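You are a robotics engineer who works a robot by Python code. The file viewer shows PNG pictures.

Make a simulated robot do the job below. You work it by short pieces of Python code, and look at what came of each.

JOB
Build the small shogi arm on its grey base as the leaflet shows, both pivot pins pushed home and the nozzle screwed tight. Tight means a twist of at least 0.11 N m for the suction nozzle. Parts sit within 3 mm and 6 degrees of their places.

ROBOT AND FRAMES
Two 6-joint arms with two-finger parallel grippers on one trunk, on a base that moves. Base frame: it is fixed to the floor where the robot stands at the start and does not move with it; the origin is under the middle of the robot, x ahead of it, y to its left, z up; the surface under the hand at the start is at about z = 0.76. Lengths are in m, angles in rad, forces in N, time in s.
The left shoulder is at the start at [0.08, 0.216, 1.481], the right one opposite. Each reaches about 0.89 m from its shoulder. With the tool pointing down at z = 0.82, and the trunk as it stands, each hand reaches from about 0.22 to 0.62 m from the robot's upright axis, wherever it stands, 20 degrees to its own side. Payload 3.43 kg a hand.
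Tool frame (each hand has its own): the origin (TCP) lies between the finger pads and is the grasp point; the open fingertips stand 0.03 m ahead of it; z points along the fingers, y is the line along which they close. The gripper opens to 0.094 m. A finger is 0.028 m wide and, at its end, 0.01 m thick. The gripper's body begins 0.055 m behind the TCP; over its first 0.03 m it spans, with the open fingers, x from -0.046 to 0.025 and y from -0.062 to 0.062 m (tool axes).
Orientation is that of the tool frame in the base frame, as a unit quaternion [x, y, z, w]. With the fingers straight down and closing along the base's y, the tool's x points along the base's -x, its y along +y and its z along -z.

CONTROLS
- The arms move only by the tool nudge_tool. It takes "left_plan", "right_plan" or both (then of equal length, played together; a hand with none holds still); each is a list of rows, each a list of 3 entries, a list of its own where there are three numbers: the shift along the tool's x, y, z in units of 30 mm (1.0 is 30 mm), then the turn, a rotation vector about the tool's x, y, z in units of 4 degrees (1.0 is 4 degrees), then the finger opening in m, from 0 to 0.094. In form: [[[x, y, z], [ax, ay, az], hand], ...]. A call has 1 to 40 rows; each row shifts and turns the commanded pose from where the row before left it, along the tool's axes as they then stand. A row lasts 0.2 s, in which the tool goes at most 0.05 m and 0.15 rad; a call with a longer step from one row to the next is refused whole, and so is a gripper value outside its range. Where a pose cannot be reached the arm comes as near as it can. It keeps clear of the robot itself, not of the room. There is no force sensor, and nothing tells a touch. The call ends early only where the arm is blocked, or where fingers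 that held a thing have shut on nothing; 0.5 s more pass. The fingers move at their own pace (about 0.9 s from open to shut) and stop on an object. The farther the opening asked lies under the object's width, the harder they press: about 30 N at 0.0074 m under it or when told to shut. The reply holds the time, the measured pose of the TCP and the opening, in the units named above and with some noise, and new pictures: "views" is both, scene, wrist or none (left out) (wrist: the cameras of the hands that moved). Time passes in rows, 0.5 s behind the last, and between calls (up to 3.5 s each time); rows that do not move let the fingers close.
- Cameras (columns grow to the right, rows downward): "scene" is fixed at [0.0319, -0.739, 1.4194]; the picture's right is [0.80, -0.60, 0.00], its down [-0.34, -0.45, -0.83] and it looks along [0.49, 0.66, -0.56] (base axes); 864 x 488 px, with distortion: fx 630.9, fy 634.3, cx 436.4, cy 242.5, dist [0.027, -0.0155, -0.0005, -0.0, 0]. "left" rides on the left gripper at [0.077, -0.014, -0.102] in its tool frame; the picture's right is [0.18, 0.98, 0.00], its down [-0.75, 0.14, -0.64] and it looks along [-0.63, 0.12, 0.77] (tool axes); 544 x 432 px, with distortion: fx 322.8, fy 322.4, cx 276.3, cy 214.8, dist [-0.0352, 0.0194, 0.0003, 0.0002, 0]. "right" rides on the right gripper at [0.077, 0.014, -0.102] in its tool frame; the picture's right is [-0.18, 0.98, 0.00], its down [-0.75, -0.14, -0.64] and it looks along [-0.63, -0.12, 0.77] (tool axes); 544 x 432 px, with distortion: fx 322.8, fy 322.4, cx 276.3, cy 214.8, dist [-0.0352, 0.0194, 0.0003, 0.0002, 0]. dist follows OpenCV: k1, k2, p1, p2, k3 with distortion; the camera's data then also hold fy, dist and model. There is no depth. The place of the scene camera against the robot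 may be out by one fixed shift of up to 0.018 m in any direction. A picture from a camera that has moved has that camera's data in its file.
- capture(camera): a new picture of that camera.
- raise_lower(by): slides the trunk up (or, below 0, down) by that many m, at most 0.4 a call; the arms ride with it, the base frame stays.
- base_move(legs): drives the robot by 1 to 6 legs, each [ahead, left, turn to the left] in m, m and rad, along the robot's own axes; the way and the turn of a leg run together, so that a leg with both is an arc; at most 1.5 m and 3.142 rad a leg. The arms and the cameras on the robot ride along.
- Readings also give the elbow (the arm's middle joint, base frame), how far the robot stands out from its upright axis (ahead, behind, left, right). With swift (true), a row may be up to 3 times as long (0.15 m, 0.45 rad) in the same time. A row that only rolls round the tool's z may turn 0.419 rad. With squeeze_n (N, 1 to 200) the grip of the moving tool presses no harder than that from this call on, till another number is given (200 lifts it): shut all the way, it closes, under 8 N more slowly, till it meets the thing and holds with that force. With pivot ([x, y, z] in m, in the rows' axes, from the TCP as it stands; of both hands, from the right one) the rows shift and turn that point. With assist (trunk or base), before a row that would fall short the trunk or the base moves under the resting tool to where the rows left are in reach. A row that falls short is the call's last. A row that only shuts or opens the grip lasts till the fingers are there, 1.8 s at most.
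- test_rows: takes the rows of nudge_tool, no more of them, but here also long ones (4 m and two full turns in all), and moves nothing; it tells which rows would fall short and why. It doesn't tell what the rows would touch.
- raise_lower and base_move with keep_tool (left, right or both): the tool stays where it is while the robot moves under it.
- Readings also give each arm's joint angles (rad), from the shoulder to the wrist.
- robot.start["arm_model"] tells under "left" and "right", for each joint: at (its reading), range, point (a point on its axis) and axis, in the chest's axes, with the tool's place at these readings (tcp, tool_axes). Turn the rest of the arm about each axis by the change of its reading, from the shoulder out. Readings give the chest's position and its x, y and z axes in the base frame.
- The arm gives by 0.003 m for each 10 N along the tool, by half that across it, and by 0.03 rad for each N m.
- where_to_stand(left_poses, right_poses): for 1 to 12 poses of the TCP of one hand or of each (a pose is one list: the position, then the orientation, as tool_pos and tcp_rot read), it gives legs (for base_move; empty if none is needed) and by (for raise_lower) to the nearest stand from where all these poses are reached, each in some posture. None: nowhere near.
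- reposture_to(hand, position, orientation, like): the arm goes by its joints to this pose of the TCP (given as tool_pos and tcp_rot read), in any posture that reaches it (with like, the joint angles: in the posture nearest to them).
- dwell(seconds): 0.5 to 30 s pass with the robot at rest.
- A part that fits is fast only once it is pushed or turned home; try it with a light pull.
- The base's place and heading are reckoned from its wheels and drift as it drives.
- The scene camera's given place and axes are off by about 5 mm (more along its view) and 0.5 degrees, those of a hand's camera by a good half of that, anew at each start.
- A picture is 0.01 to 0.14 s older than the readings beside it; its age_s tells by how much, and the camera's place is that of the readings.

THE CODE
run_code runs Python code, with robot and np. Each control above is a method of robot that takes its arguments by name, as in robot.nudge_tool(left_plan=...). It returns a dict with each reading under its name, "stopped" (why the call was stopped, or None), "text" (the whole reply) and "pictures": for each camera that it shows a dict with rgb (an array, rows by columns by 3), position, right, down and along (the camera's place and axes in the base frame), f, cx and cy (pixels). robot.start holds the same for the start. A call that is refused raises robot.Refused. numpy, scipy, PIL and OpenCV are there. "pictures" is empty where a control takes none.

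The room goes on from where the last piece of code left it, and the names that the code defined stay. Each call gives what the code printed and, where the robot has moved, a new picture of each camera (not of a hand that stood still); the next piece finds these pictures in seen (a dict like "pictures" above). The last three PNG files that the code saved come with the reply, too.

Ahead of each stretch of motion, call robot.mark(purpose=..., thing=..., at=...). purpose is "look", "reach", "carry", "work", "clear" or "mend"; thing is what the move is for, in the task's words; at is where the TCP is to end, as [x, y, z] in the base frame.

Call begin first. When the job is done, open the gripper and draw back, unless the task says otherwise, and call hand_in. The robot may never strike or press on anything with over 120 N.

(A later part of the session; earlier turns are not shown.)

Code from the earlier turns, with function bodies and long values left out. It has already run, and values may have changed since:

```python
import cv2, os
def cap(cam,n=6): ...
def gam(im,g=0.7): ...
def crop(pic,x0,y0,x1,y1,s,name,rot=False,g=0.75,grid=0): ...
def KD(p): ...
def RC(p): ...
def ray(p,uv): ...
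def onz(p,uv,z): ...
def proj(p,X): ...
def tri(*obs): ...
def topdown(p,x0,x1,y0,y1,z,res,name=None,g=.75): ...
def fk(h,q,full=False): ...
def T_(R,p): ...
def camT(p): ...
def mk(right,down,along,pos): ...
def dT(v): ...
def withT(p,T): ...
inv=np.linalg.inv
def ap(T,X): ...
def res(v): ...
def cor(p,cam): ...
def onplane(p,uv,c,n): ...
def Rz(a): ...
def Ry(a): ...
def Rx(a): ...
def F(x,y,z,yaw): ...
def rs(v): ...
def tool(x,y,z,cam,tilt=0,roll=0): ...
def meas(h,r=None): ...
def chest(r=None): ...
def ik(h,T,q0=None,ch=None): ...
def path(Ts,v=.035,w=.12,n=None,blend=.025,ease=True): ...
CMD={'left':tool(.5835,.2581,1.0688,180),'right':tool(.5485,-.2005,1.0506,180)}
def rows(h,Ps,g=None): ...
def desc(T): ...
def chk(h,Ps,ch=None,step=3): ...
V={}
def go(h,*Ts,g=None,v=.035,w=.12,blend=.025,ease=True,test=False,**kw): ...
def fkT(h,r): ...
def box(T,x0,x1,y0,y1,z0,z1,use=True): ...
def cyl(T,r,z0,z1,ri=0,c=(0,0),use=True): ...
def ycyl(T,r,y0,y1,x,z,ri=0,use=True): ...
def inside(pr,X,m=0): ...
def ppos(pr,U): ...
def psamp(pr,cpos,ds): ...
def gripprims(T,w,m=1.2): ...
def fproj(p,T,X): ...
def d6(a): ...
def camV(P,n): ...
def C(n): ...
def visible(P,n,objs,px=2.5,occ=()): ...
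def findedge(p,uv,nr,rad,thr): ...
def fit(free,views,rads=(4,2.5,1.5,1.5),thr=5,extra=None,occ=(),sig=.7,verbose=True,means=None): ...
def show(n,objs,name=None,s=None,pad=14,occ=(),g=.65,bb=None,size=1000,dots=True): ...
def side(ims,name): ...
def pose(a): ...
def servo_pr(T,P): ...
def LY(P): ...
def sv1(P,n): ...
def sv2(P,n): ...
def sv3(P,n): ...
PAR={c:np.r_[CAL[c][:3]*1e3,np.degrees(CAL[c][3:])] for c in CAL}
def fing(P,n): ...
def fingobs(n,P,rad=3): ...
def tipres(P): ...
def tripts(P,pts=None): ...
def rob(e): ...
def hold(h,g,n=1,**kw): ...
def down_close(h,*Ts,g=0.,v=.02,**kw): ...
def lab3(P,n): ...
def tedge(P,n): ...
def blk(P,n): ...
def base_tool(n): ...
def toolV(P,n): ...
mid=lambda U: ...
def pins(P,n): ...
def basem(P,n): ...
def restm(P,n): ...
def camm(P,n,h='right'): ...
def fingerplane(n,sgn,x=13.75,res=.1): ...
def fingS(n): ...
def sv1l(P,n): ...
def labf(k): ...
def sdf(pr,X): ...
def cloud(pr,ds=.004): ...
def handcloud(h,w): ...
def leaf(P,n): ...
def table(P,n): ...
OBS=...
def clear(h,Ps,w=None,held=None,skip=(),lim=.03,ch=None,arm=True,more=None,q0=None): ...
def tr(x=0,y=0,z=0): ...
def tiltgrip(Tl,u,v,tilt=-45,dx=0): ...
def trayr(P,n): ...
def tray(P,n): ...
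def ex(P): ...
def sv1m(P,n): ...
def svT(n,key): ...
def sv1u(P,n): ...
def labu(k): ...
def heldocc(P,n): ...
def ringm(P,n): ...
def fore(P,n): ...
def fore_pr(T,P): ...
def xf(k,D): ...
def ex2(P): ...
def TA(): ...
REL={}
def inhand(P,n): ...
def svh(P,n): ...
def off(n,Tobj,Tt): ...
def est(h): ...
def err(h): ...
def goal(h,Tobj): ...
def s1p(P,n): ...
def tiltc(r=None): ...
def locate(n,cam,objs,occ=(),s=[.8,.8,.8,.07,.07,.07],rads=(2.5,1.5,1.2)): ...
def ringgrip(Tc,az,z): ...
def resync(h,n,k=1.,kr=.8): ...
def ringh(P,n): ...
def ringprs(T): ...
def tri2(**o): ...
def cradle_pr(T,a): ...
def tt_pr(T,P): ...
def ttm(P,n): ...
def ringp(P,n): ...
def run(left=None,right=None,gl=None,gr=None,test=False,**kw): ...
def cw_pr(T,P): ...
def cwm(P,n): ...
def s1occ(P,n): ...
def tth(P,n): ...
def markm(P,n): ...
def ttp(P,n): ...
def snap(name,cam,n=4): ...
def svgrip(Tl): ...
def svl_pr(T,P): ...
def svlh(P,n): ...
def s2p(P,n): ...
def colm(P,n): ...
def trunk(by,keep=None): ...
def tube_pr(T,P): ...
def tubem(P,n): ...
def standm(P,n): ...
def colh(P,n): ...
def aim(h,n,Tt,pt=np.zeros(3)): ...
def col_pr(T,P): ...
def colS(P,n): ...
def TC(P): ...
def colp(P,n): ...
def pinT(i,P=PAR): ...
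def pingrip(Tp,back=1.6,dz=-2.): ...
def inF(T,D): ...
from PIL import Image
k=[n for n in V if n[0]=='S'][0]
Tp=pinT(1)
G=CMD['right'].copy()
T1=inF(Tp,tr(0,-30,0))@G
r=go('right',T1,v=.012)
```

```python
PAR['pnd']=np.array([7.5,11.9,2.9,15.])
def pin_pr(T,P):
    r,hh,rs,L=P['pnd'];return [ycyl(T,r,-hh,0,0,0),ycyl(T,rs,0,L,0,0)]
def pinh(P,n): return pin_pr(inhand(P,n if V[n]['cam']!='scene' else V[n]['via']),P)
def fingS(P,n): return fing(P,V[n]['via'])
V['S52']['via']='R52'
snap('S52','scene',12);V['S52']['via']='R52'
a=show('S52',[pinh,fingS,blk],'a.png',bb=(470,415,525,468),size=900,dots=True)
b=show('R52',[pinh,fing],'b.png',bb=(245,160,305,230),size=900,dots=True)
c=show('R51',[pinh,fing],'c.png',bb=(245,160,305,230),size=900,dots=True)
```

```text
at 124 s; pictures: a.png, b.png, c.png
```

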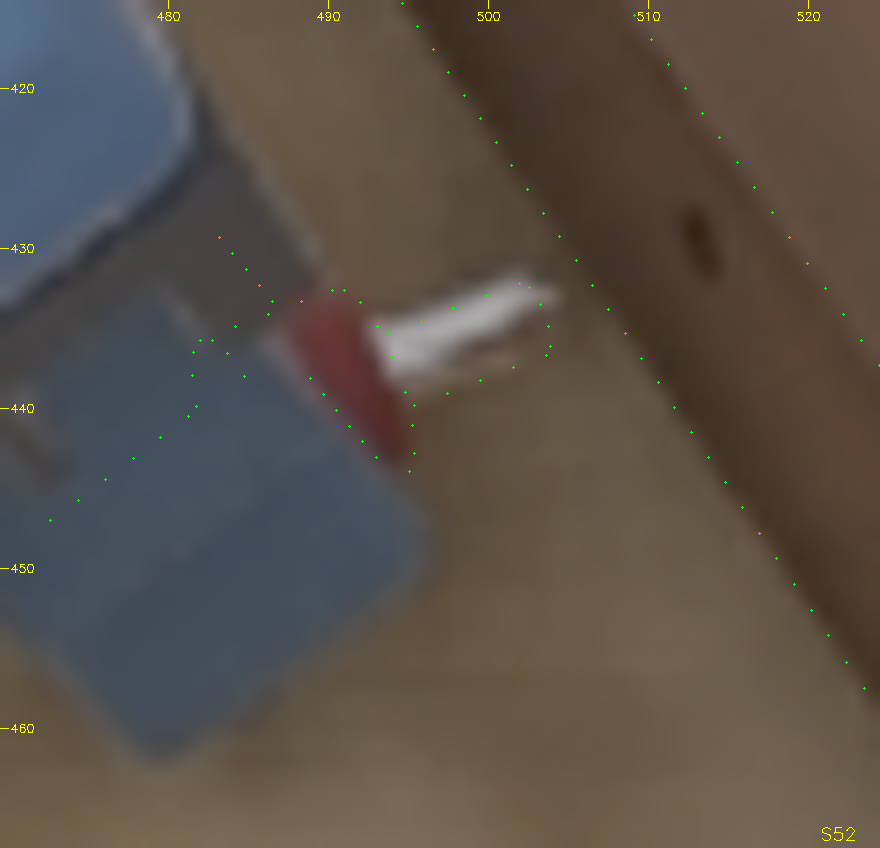

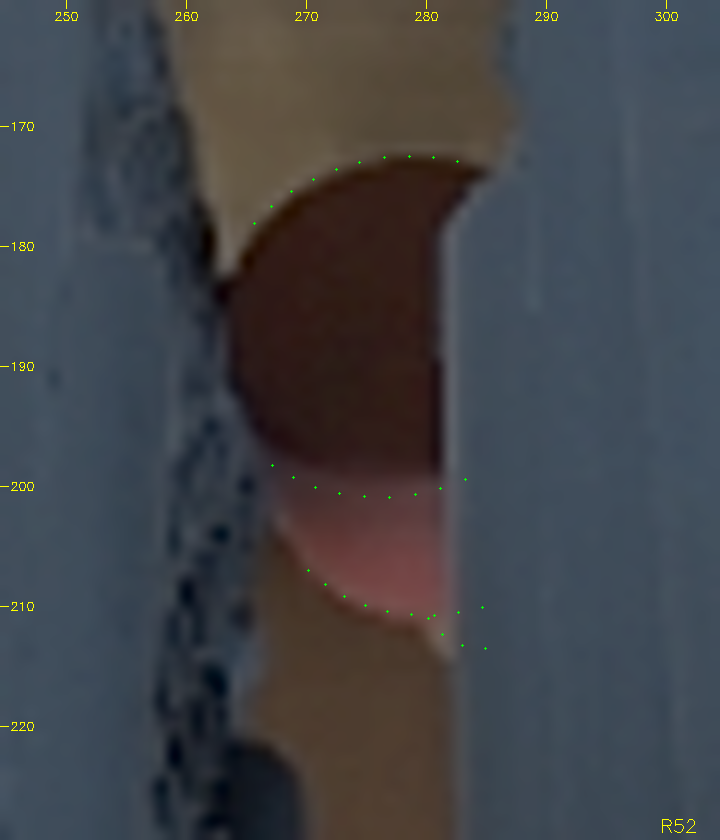

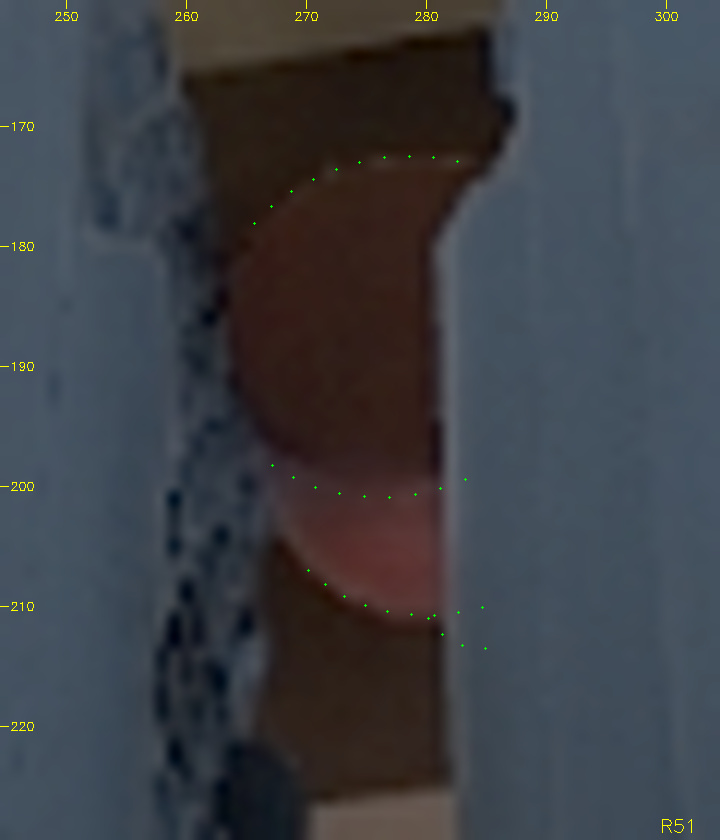

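```python
PAR['pnd'][3]=15.5
def HL(P=PAR): return pose(P['ttp'])@tr(0,-P['ttd'][5],P['ttd'][10])
pre=goal('right',HL()@tr(0,-26,3));print(desc(pre))
way=[CMD['right'],tr(8,0,55)@CMD['right'],tool(.455,-.305,.885,168,18),tool(.585,-.14,.92,176,10),tool(.655,.09,.90,186,22),goal('right',HL()@tr(0,-40,16)),pre]
Ps=path(way,v=.04)
q=clear('right',Ps,held=pin_pr(REL['right'],PAR))
print(len(Ps));run(right=Ps,test=True)
q=clear('right',[goal('right',HL()@tr(0,y,0)) for y in (-20,-10,0,1)],q0=q)
```

```text
[0.6769 0.1588 0.8571] az -168.88 zdir [ 0.4504  0.0846 -0.8888]
clear: {'held-pins': (np.float64(2.3), 0), 'fing-tt': (np.float64(7.1), 18), 'held-tt': (np.float64(10.5), 18), 'held-blk': (np.float64(13.3), 0), 'held-col': (np.float64(14.3), 18), 'fing-ring': (np.float64(17.4), 18), 'fing-pins': (np.float64(18.3), 0), 'fing-table': (np.float64(19.2), 0), 'held-ring': (np.float64(20.0), 18), 'fing-sv3': (np.float64(22.0), 0), 'held-table': (np.float64(26.2), 0), 'held-base': (np.float64(27.9), 18), 'fing-base': (np.float64(28.6), 18)}
  ik err 0.0000 qmin [-0.44 -0.16  1.28 -0.15 -1.46 -1.4 ] qmax [ 1.43  0.06  1.76  0.49 -0.91  0.3 ] last [-0.44  0.06  1.31 -0.15 -0.91  0.3 ]
19
every row is in reach
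clear: {'fing-tt': (np.float64(0.7), 3), 'fing-col': (np.float64(4.5), 3), 'fing-ring': (np.float64(9.9), 1), 'fing-base': (np.float64(17.8), 2), 'body-col': (np.float64(19.9), 3), 'fing-s1': (np.float64(21.9), 3), 'fing-s2': (np.float64(24.0), 3)}
  ik err 0.0000 qmin [-0.43  0.08  1.2  -0.14 -0.9   0.29] qmax [-0.42  0.14  1.28 -0.14 -0.88  0.3 ] last [-0.42  0.14  1.2  -0.14 -0.88  0.29]
at 124 s; pictures: scene
```

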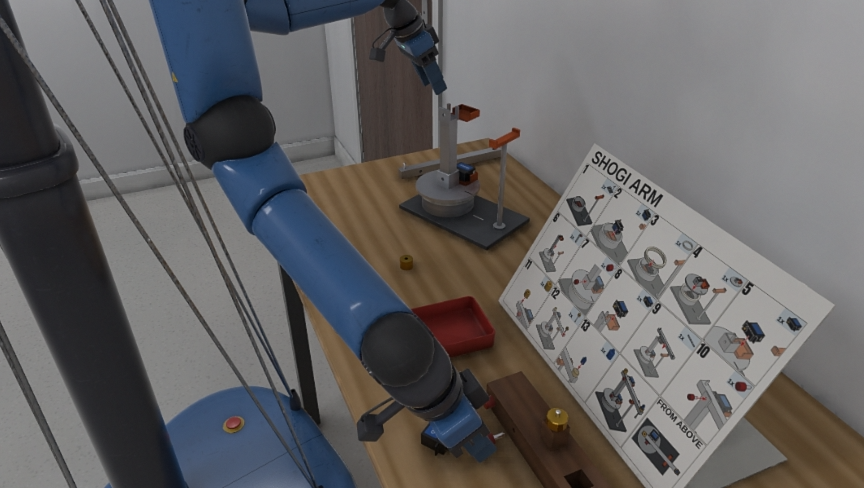

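```python
_pins=pins
def pin0(P,n): return _pins(P,n)[:1]
OBS['pins']=pin0
robot.mark(purpose='carry',thing='lower pivot pin',at=goal('right',HL())[:3,3].tolist())
r=run(right=Ps+[Ps[-1]])
locate('R53','right',[basem,ringp,ttp,colp],occ=[pinh],rads=(4,2.5,1.5,1.2))
off('R53',inhand(PAR,'R53'),HL())
snap('S53','scene',10);V['S53']['via']='R53';snap('L53','left')
show('R53',[basem,ringp,ttp,colp,pinh],'a.png',bb=(130,60,440,290),dots=True)
show('S53',[ttp,colp,pinh],'b.png',bb=(400,150,490,210),dots=True)
show('L53',[basem,ttp,colp,pinh,s2p,fore],'c.png',bb=(0,0,544,432),dots=True)
print(tiltc())
```

```text
right rows 20 [0.6784 0.1596 0.8575] az -168.79 zdir [ 0.4536  0.0894 -0.8867] err mm [1.5 0.8 0.4] rot [ 0.26 -0.22  0.09] w 0.0134 q [-0.436, 0.061, 0.0, 1.309, -0.145, -0.908, 0.305]
t 127.9 chest [0.1778, 0.2028, 1.4985] stopped None
{'R53': (730, 0.22)}
  vR53 [0.53 0.26 0.34 0.07 0.04 0.01] +- [0.11 0.12 0.09 0.03 0.04 0.03]
R53 [0.6781 0.1595 0.8566] az -168.83 zdir [ 0.4526  0.0874 -0.8874] vs cmd [ 1.21  0.76 -0.46]
offset in target frame mm [ -0.58 -24.61   2.62] deg [0.17 0.12 0.05]
[7. 0.]
at 128 s; pictures: scene, right, a.png, b.png, c.png
```

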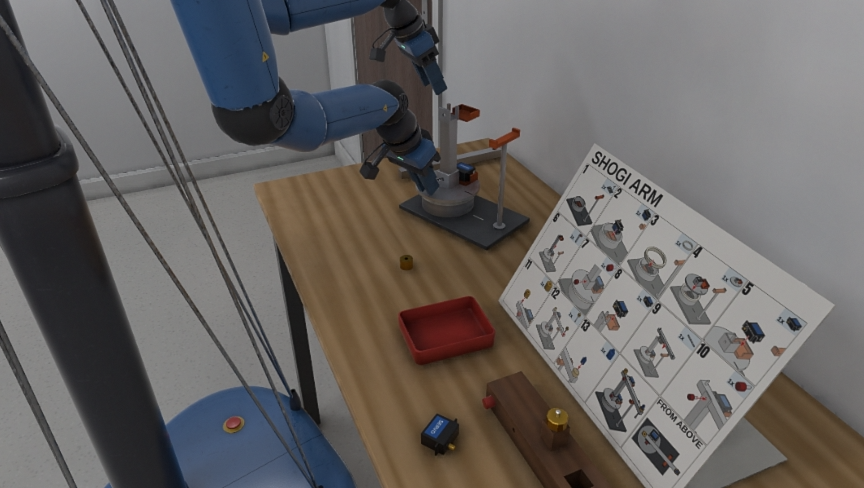

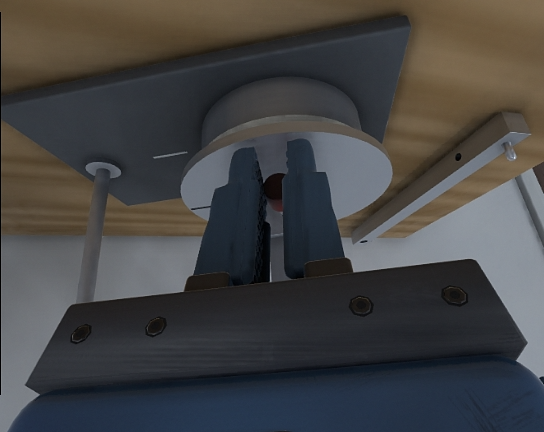

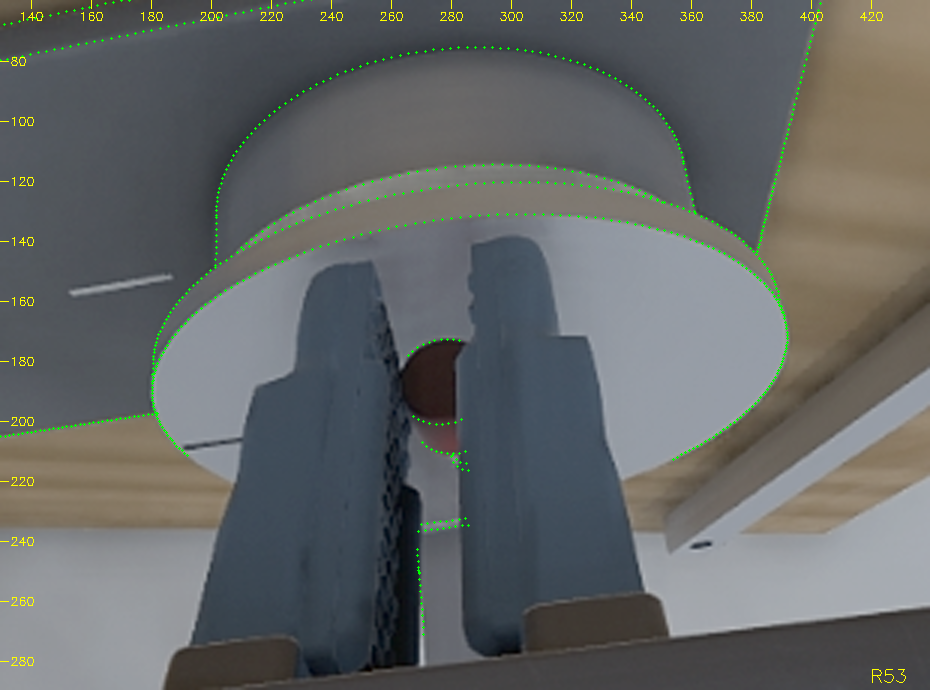

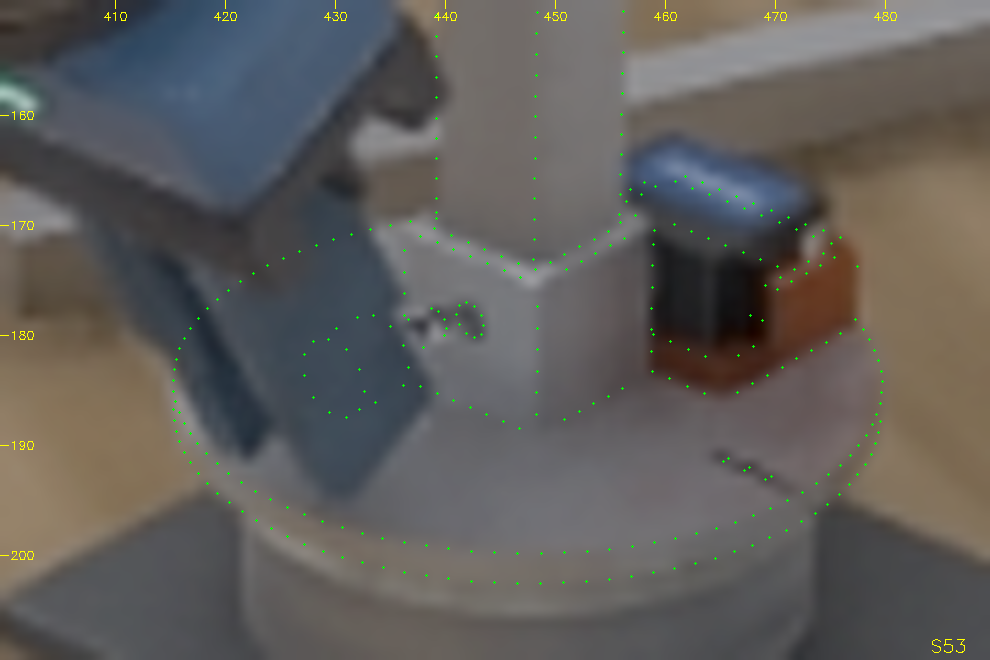

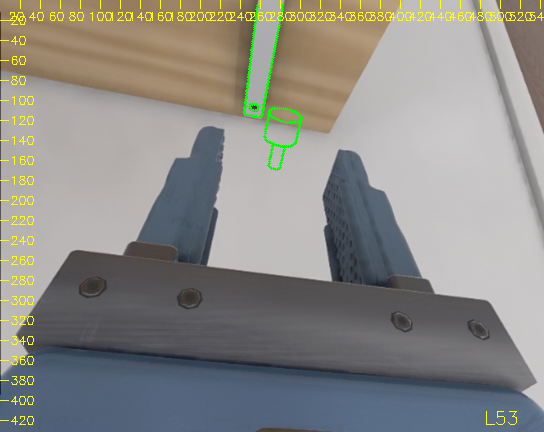

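```python
T1=aim('right','R53',HL()@tr(0,-17.5,0))
r=run(right=path([CMD['right'],T1],n=2,ease=False)+[T1])
locate('R54','right',[basem,ringp,ttp,colp,restm],occ=[pinh],rads=(2.5,1.5,1.2))
off('R54',inhand(PAR,'R54'),HL())
snap('S54','scene',10);V['S54']['via']='R54'
show('R54',[ttp,colp,pinh],'a.png',bb=(245,160,315,250),dots=True)
show('S54',[ttp,colp,pinh],'b.png',bb=(415,160,465,200),dots=True)
print(tiltc())
```

```text
right rows 3 [0.6846 0.1605 0.8537] az -168.79 zdir [ 0.4536  0.0894 -0.8867] err mm [ 0.6  0.9 -0.7] rot [ 0.26 -0.22  0.09] w 0.0134 q [-0.429, 0.084, 0.0, 1.272, -0.143, -0.894, 0.3]
t 128.9 chest [0.1755, 0.2028, 1.498] stopped None
{'R54': (866, 0.21)}
  vR54 [-0.17 -0.04 -0.26  0.04  0.05  0.02] +- [0.09 0.11 0.08 0.03 0.04 0.02]
R54 [0.6842 0.16   0.8538] az -168.82 zdir [ 0.4523  0.0871 -0.8876] vs cmd [ 0.21  0.45 -0.61]
offset in target frame mm [  0.12 -18.55  -0.15] deg [0.15 0.1  0.07]
[ 0. -1.]
at 129 s; pictures: scene, right, a.png, b.png
```

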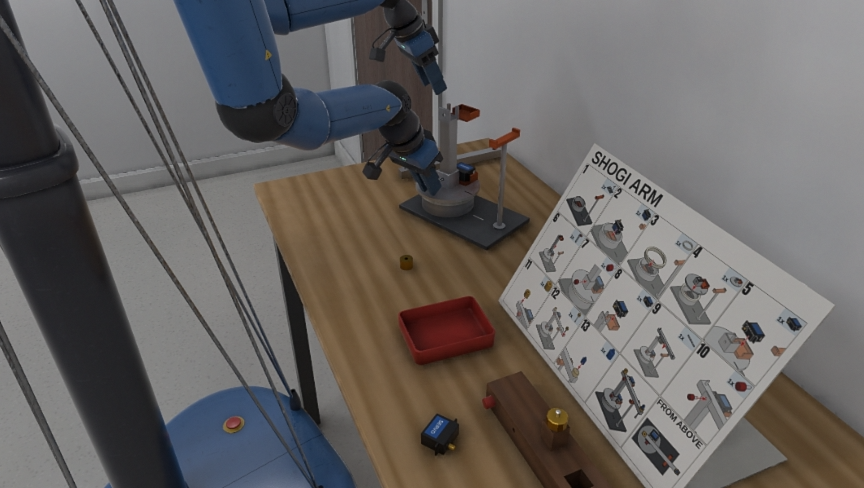

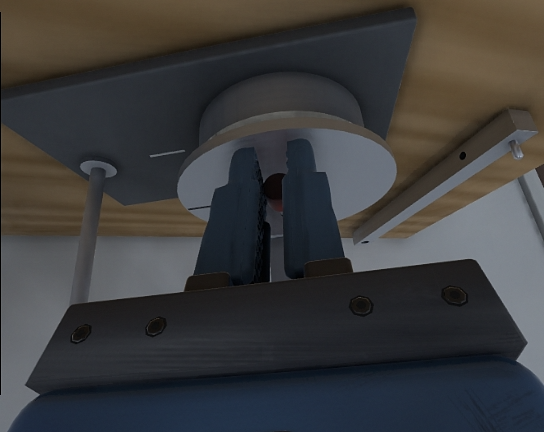

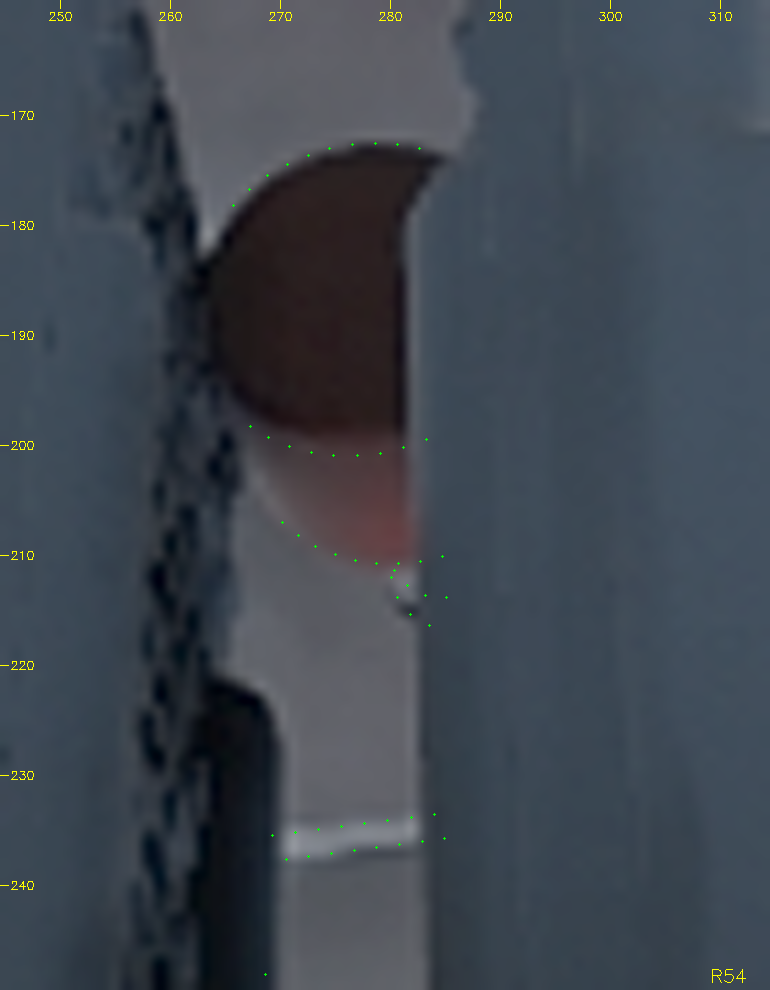

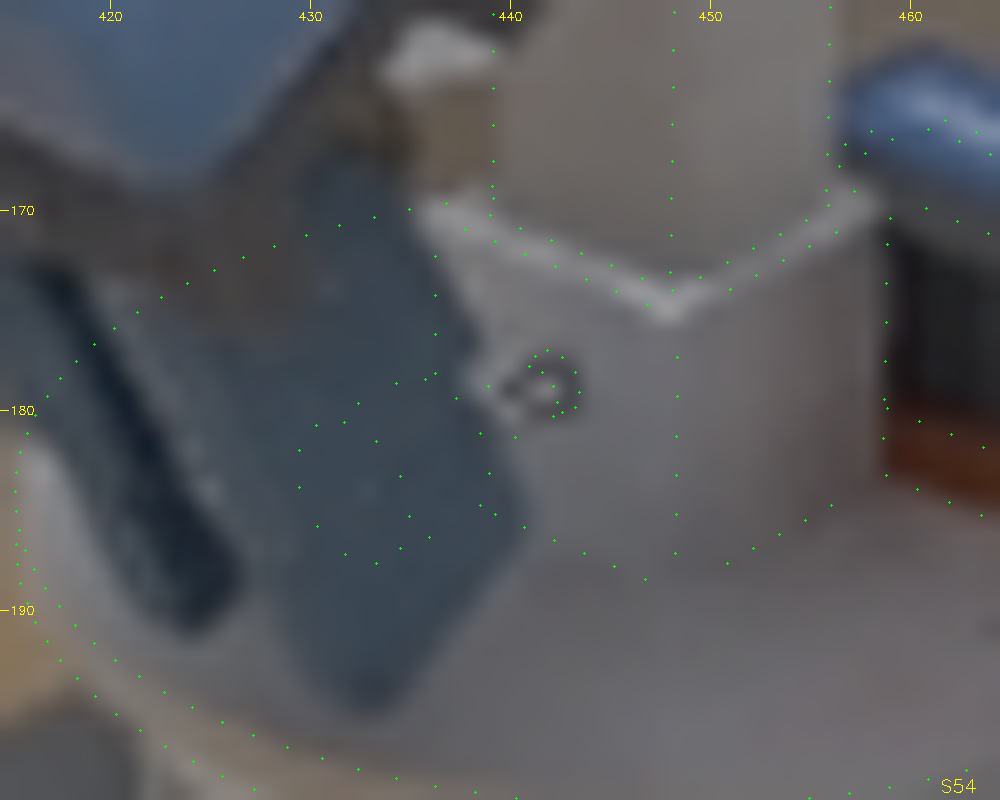

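```python
def shift(a,b,bb):
    x0,y0,x1,y1=bb
    A=cv2.GaussianBlur(V[a]['rgb'].astype(np.float32).mean(2),(0,0),.8)[y0:y1,x0:x1];B=cv2.GaussianBlur(V[b]['rgb'].astype(np.float32).mean(2),(0,0),.8)[y0-4:y1+4,x0-4:x1+4]
    W=np.array([[1,0,4],[0,1,4]],np.float32)
    try: cc,W=cv2.findTransformECC(A,B,W,cv2.MOTION_TRANSLATION,(3,100,1e-6),None,1)
    except cv2.error: return None
    return (W[:,2]-4).round(2).tolist(),round(cc,3)
BB={'plate':(462,215,532,250),'rest':(488,125,524,152),'coltop':(446,102,482,124),'disc':(456,160,484,205)}
def mon(a,b,ks=None):
    print({k:(lambda s:(np.round(s[0],2).tolist(),s[1]) if s else None)(shift(a,b,v)) for k,v in BB.items() if ks is None or k in ks})
def pinstep(i,y,H,n=3,ref=None,objs=None,dx=0,dz=0):
    T1=tr(*(H[:3,:3]@np.array([dx,y,dz])))@CMD['right']
    r=run(right=path([CMD['right'],T1],n=n,ease=False))
    locate('R%d'%i,'right',objs,occ=[pinh],rads=(3,2,1.5,1.2))
    off(0,inhand(PAR,'R%d'%i),H);print('cmd',end=' ');off(0,CMD['right']@REL['right']@d6(PAR['h']),H)
    snap('S%d'%i,'scene',10);V['S%d'%i]['via']='R%d'%i;mon(ref,'S%d'%i);print(tiltc())
mon('S53','S54')
robot.mark(purpose='work',thing='lower pivot pin',at=goal('right',HL())[:3,3].tolist())
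OB=[basem,ringp,ttp,colp,restm]
pinstep(55,9.,HL(),ref='S54',objs=OB,dx=-.1,dz=.1)
show('R55',[ttp,colp,pinh],'a.png',bb=(245,160,315,250),dots=True)
```

```text
{'plate': ([0.01, -0.03], 1.0), 'rest': ([-0.0, -0.01], 1.0), 'coltop': ([-0.0, 0.0], 1.0), 'disc': ([-0.02, 0.0], 1.0)}
right rows 3 [0.6931 0.1623 0.8535] az -168.81 zdir [ 0.4504  0.0872 -0.8886] err mm [ 0.3  0.9 -1. ] rot [ 0.13 -0.    0.07] w 0.0134 q [-0.424, 0.108, 0.0, 1.244, -0.14, -0.89, 0.295]
t 129.7 chest [0.176, 0.203, 1.498] stopped None
{'R55': (863, 0.2)}
  vR55 [ 0.17 -0.03 -0.19 -0.02  0.07 -0.02] +- [0.09 0.1  0.07 0.03 0.03 0.02]
R55 [0.6924 0.1618 0.8539] az -168.85 zdir [ 0.4499  0.0862 -0.8889] vs cmd [-0.34  0.42 -0.64]
offset in target frame mm [ -0.04 -10.14  -0.16] deg [-0.01  0.09  0.03]
cmd offset in target frame mm [ 0.48 -9.89  0.48] deg [ 0. -0.  0.]
{'plate': ([0.02, -0.0], 0.999), 'rest': ([-0.0, 0.0], 1.0), 'coltop': ([0.33, -0.04], 0.997), 'disc': ([0.02, 0.01], 0.998)}
[4. 1.]
at 130 s; pictures: scene, right, a.png
```

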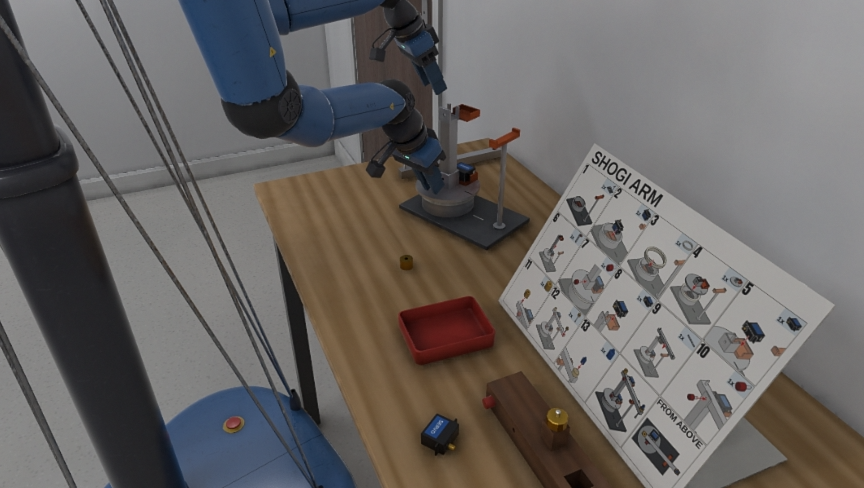

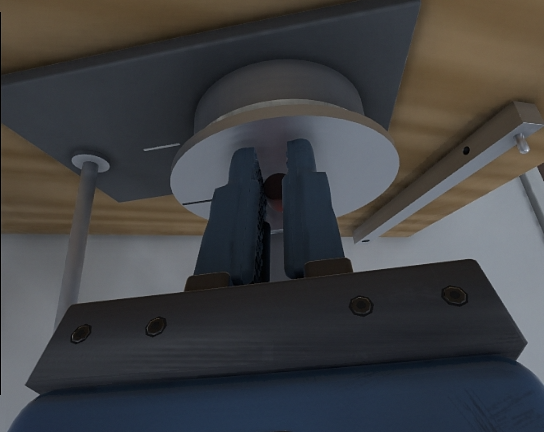

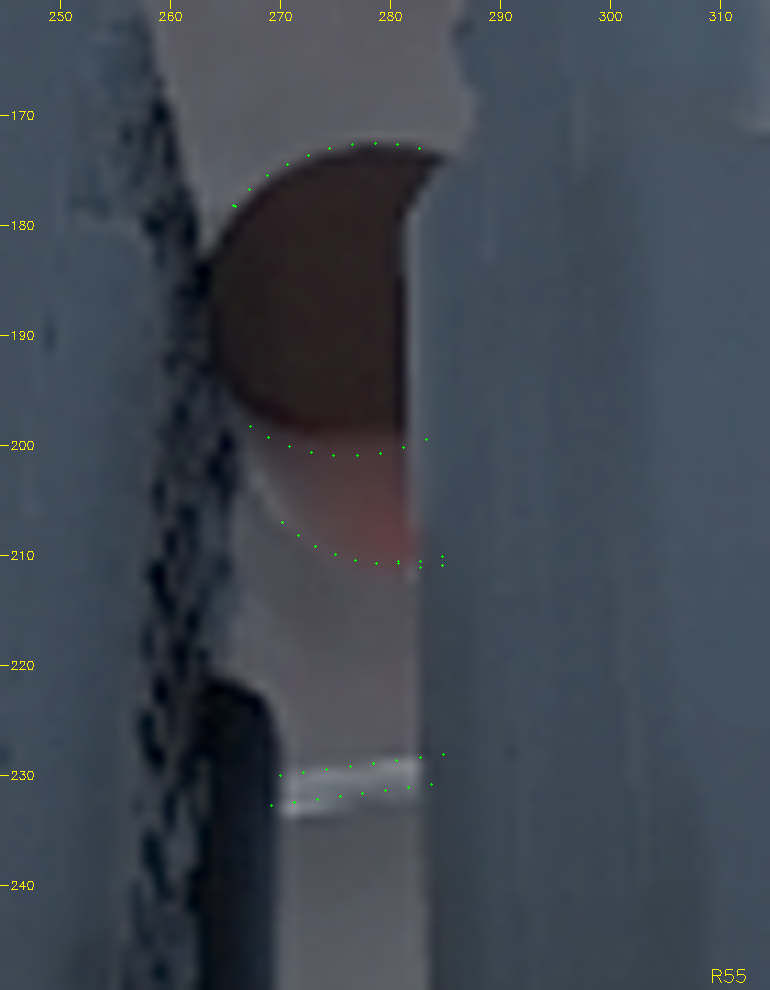

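```python
pinstep(56,4.,HL(),n=2,ref='S54',objs=OB)
show('R56',[ttp,colp,pinh],'a.png',bb=(245,160,315,250),dots=True)
```

```text
right rows 2 [0.6978 0.1639 0.8538] az -168.79 zdir [ 0.4536  0.0894 -0.8867] err mm [ 1.1  1.7 -0.7] rot [ 0.26 -0.22  0.09] w 0.0134 q [-0.422, 0.122, 0.0, 1.223, -0.138, -0.883, 0.293]
t 130.4 chest [0.1765, 0.2023, 1.4978] stopped None
{'R56': (823, 0.18)}
  vR56 [-0.73 -0.1  -0.06  0.04  0.03 -0.06] +- [0.08 0.1  0.07 0.03 0.03 0.02]
R56 [0.6979 0.1629 0.8539] az -168.81 zdir [ 0.4517  0.0871 -0.8879] vs cmd [ 1.16  0.71 -0.68]
offset in target frame mm [-0.06 -4.58 -0.14] deg [0.11 0.1  0.07]
cmd offset in target frame mm [ 0.48 -5.89  0.48] deg [0. 0. 0.]
{'plate': ([0.01, -0.01], 0.999), 'rest': ([-0.02, -0.01], 1.0), 'coltop': ([0.84, -0.07], 0.995), 'disc': ([0.01, 0.05], 0.998)}
[4. 1.]
at 130 s; pictures: scene, right, a.png
```

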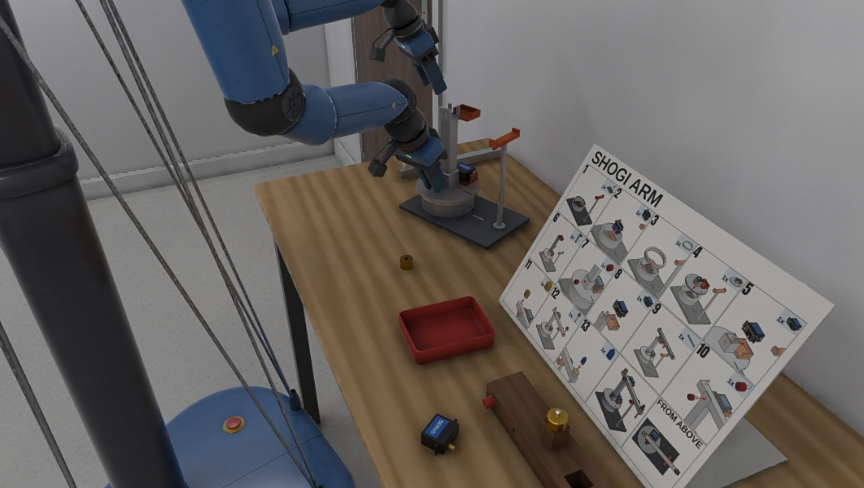

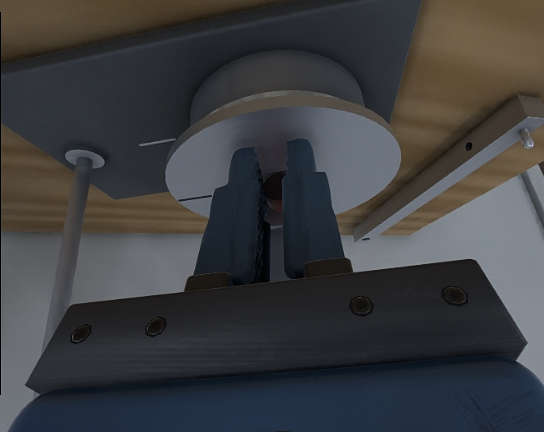

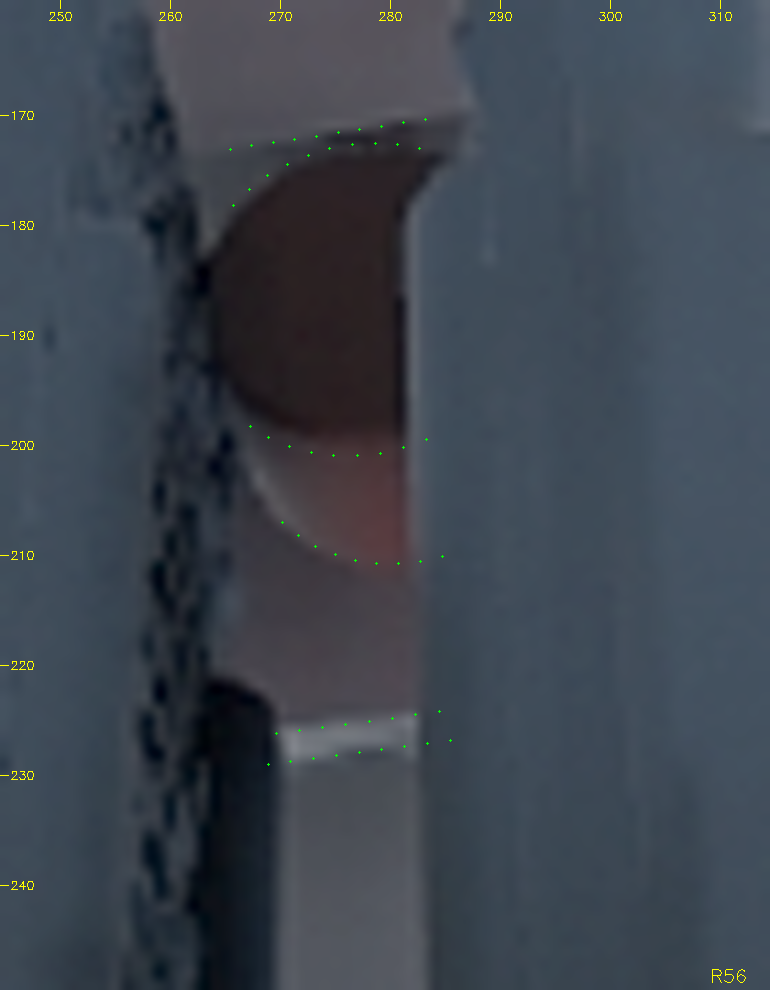

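```python
pinstep(57,3.,HL(),n=2,ref='S54',objs=OB)
show('R57',[ttp,colp,pinh],'a.png',bb=(245,160,315,250),dots=True)
```

```text
right rows 2 [0.7003 0.1639 0.8553] az -168.81 zdir [ 0.4504  0.0872 -0.8886] err mm [0.6 1.2 0.8] rot [ 0.13 -0.    0.07] w 0.0134 q [-0.421, 0.129, 0.0, 1.215, -0.138, -0.881, 0.291]
t 131.3 chest [0.1764, 0.2022, 1.4978] stopped None
{'R57': (839, 0.2)}
  vR57 [-0.13  0.39  0.62  0.02  0.01 -0.06] +- [0.08 0.1  0.07 0.03 0.03 0.02]
R57 [0.6998 0.1635 0.8539] az -168.78 zdir [ 0.451   0.0868 -0.8883] vs cmd [ 0.18  0.71 -0.66]
offset in target frame mm [-0.26 -2.56 -0.15] deg [0.06 0.08 0.1 ]
cmd offset in target frame mm [ 0.48 -2.89  0.48] deg [0. 0. 0.]
{'plate': ([0.01, -0.02], 0.999), 'rest': ([-0.01, -0.02], 1.0), 'coltop': ([-0.1, 0.09], 0.998), 'disc': ([-0.02, 0.08], 0.997)}
[4. 0.]
at 131 s; pictures: scene, a.png
```

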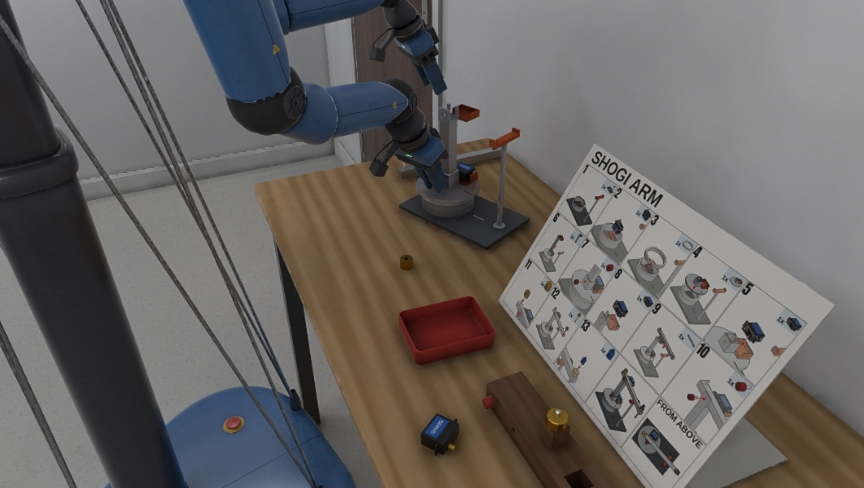

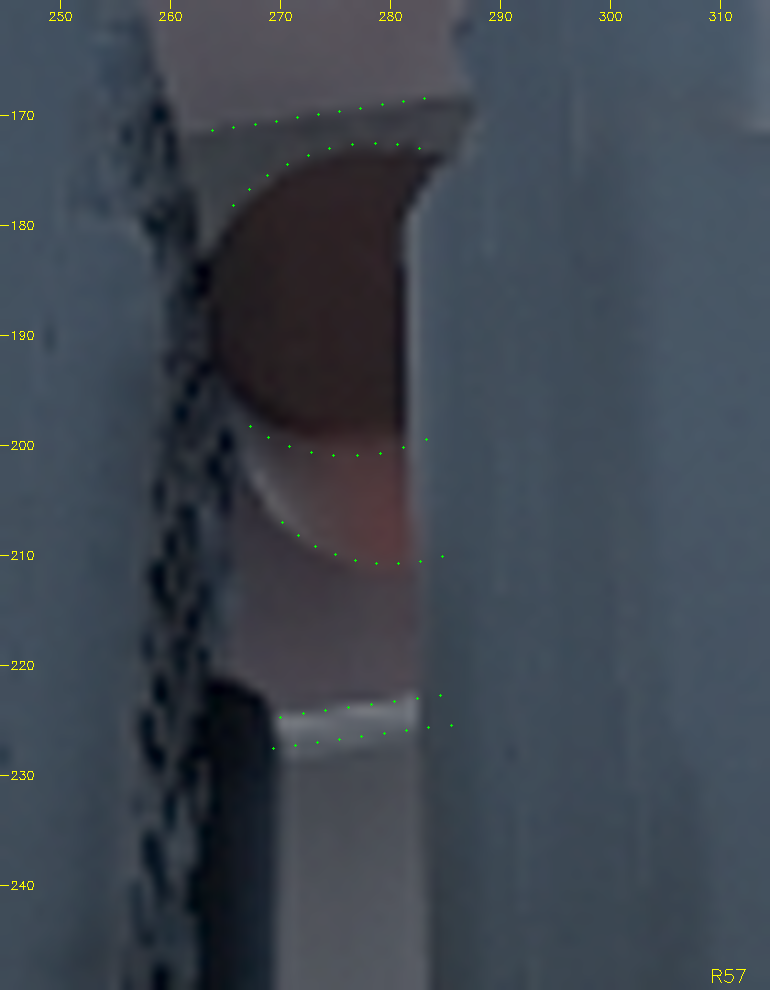

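```python
pinstep(58,1.5,HL(),n=1,ref='S54',objs=OB)
show('R58',[ttp,colp,pinh],'a.png',bb=(245,160,315,250),dots=True)
```

```text
right rows 1 [0.7019 0.1636 0.8544] az -168.81 zdir [ 0.4504  0.0872 -0.8886] err mm [ 0.8  0.6 -0.1] rot [ 0.13 -0.    0.07] w 0.0134 q [-0.419, 0.134, 0.0, 1.208, -0.138, -0.878, 0.291]
t 131.7 chest [0.1761, 0.2023, 1.4978] stopped None
{'R58': (819, 0.19)}
  vR58 [-0.16  0.65  0.1   0.04  0.02 -0.1 ] +- [0.08 0.1  0.07 0.03 0.03 0.02]
R58 [0.7013 0.1636 0.8536] az -168.78 zdir [ 0.4512  0.087  -0.8882] vs cmd [ 0.17  0.6  -0.94]
offset in target frame mm [-0.14 -1.08 -0.42] deg [0.08 0.09 0.1 ]
cmd offset in target frame mm [ 0.48 -1.39  0.48] deg [0. 0. 0.]
{'plate': ([0.0, -0.03], 0.999), 'rest': ([-0.01, -0.02], 1.0), 'coltop': ([-0.21, 0.05], 0.998), 'disc': ([-0.03, 0.06], 0.997)}
[1. 0.]
at 132 s; pictures: scene, a.png
```

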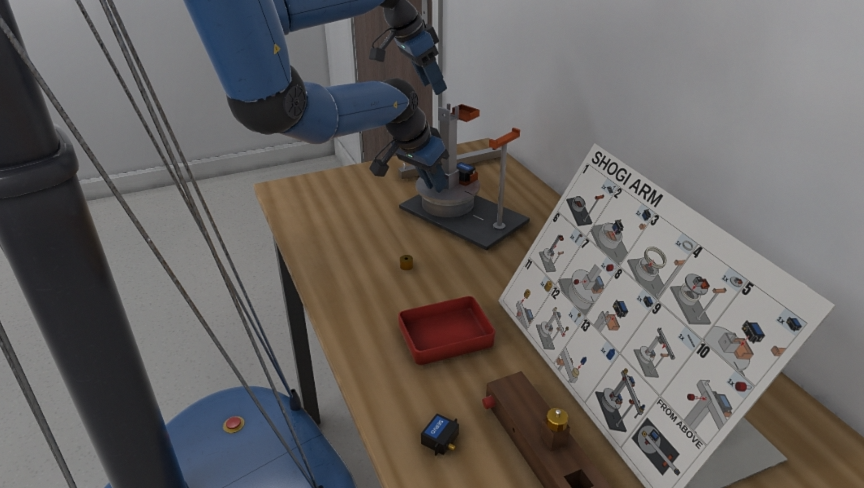

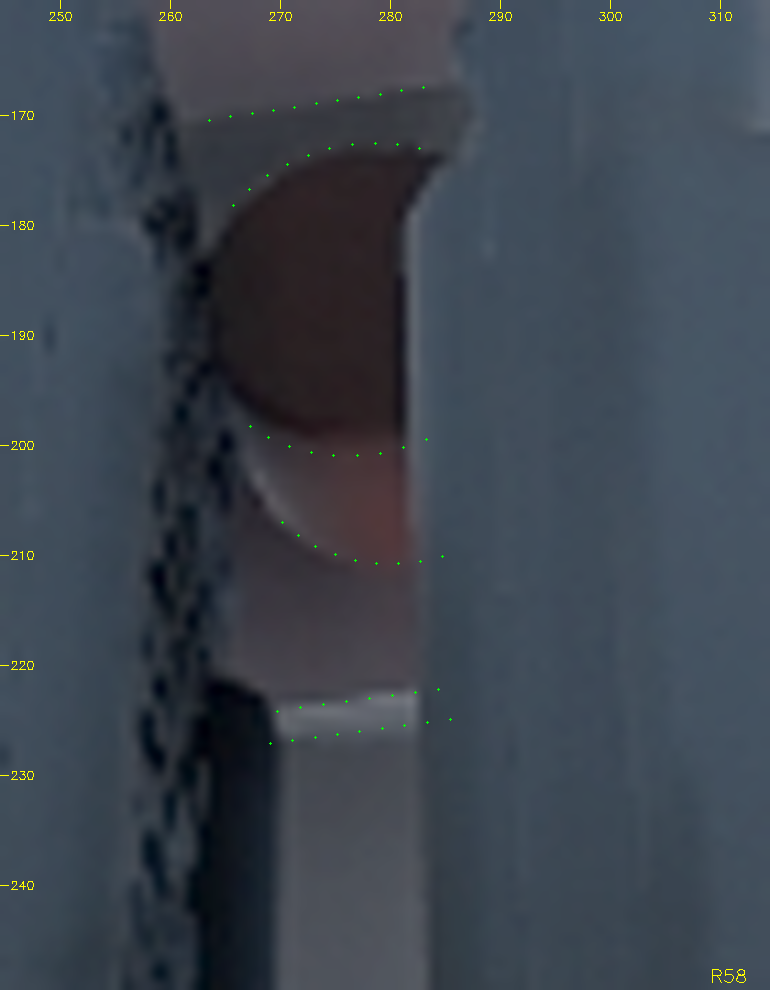

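```python
pinstep(59,1.5,HL(),n=1,ref='S54',objs=OB)
show('R59',[ttp,colp,pinh],'a.png',bb=(245,160,315,250),dots=True)
```

```text
right rows 1 [0.7021 0.1635 0.8546] az -168.80 zdir [ 0.4487  0.0871 -0.8894] err mm [-0.5  0.2  0.1] rot [0.12 0.11 0.07] w 0.0134 q [-0.419, 0.136, 0.0, 1.206, -0.136, -0.883, 0.29]
t 132.1 chest [0.1761, 0.2022, 1.4978] stopped None
{'R59': (824, 0.18)}
  vR59 [-0.38  0.06  0.14  0.03 -0.02 -0.1 ] +- [0.08 0.1  0.07 0.03 0.03 0.02]
R59 [0.7014 0.1635 0.8538] az -168.78 zdir [ 0.4491  0.0863 -0.8893] vs cmd [-1.19  0.23 -0.78]
offset in target frame mm [-0.04 -1.03 -0.33] deg [-0.07  0.07  0.1 ]
cmd offset in target frame mm [0.48 0.11 0.48] deg [0. 0. 0.]
{'plate': ([0.01, -0.03], 0.999), 'rest': ([-0.01, -0.03], 1.0), 'coltop': ([0.1, 0.04], 0.999), 'disc': ([-0.02, 0.06], 0.997)}
[1. 0.]
at 132 s; pictures: scene, a.png
```

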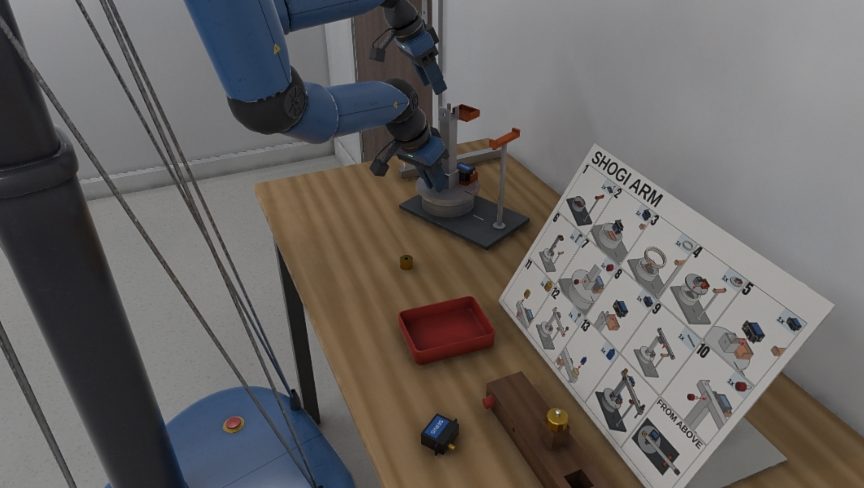

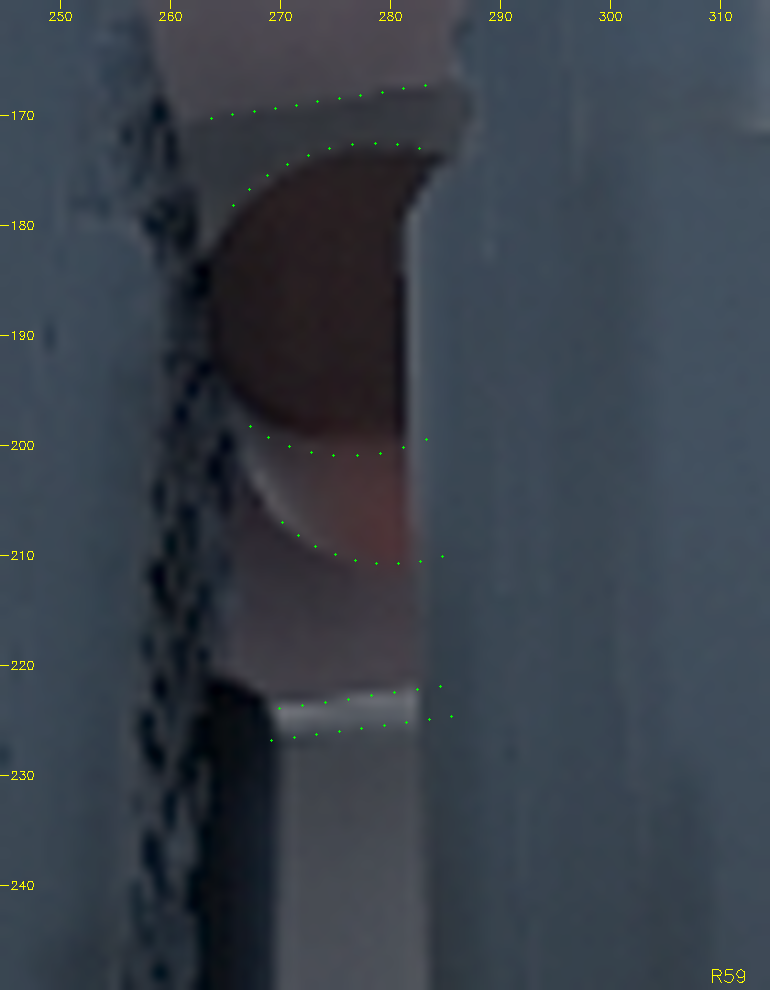

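```python
pinstep(60,1.5,HL(),n=1,ref='S54',objs=OB)
show('R60',[ttp,colp,pinh],'a.png',bb=(245,160,315,250),dots=True)
```

```text
right rows 1 [0.7022 0.1635 0.8546] az -168.81 zdir [ 0.4465  0.0868 -0.8905] err mm [-1.9 -0.1  0.1] rot [0.11 0.24 0.07] w 0.0134 q [-0.419, 0.14, 0.0, 1.203, -0.134, -0.885, 0.286]
t 132.5 chest [0.1755, 0.2034, 1.4979] stopped None
{'R60': (828, 0.18)}
  vR60 [ 0.25 -0.35  0.31  0.06  0.02 -0.1 ] +- [0.08 0.09 0.07 0.03 0.03 0.02]
R60 [0.7015 0.1635 0.8538] az -168.76 zdir [ 0.447   0.0859 -0.8904] vs cmd [-2.55 -0.06 -0.74]
offset in target frame mm [-0.03 -0.97 -0.35] deg [-0.2   0.06  0.12]
cmd offset in target frame mm [0.48 1.61 0.48] deg [0. 0. 0.]
{'plate': ([0.01, -0.02], 0.999), 'rest': ([-0.01, -0.02], 1.0), 'coltop': ([-0.16, 0.06], 0.998), 'disc': ([-0.02, 0.06], 0.997)}
[-3.  0.]
at 133 s; pictures: scene, a.png
```

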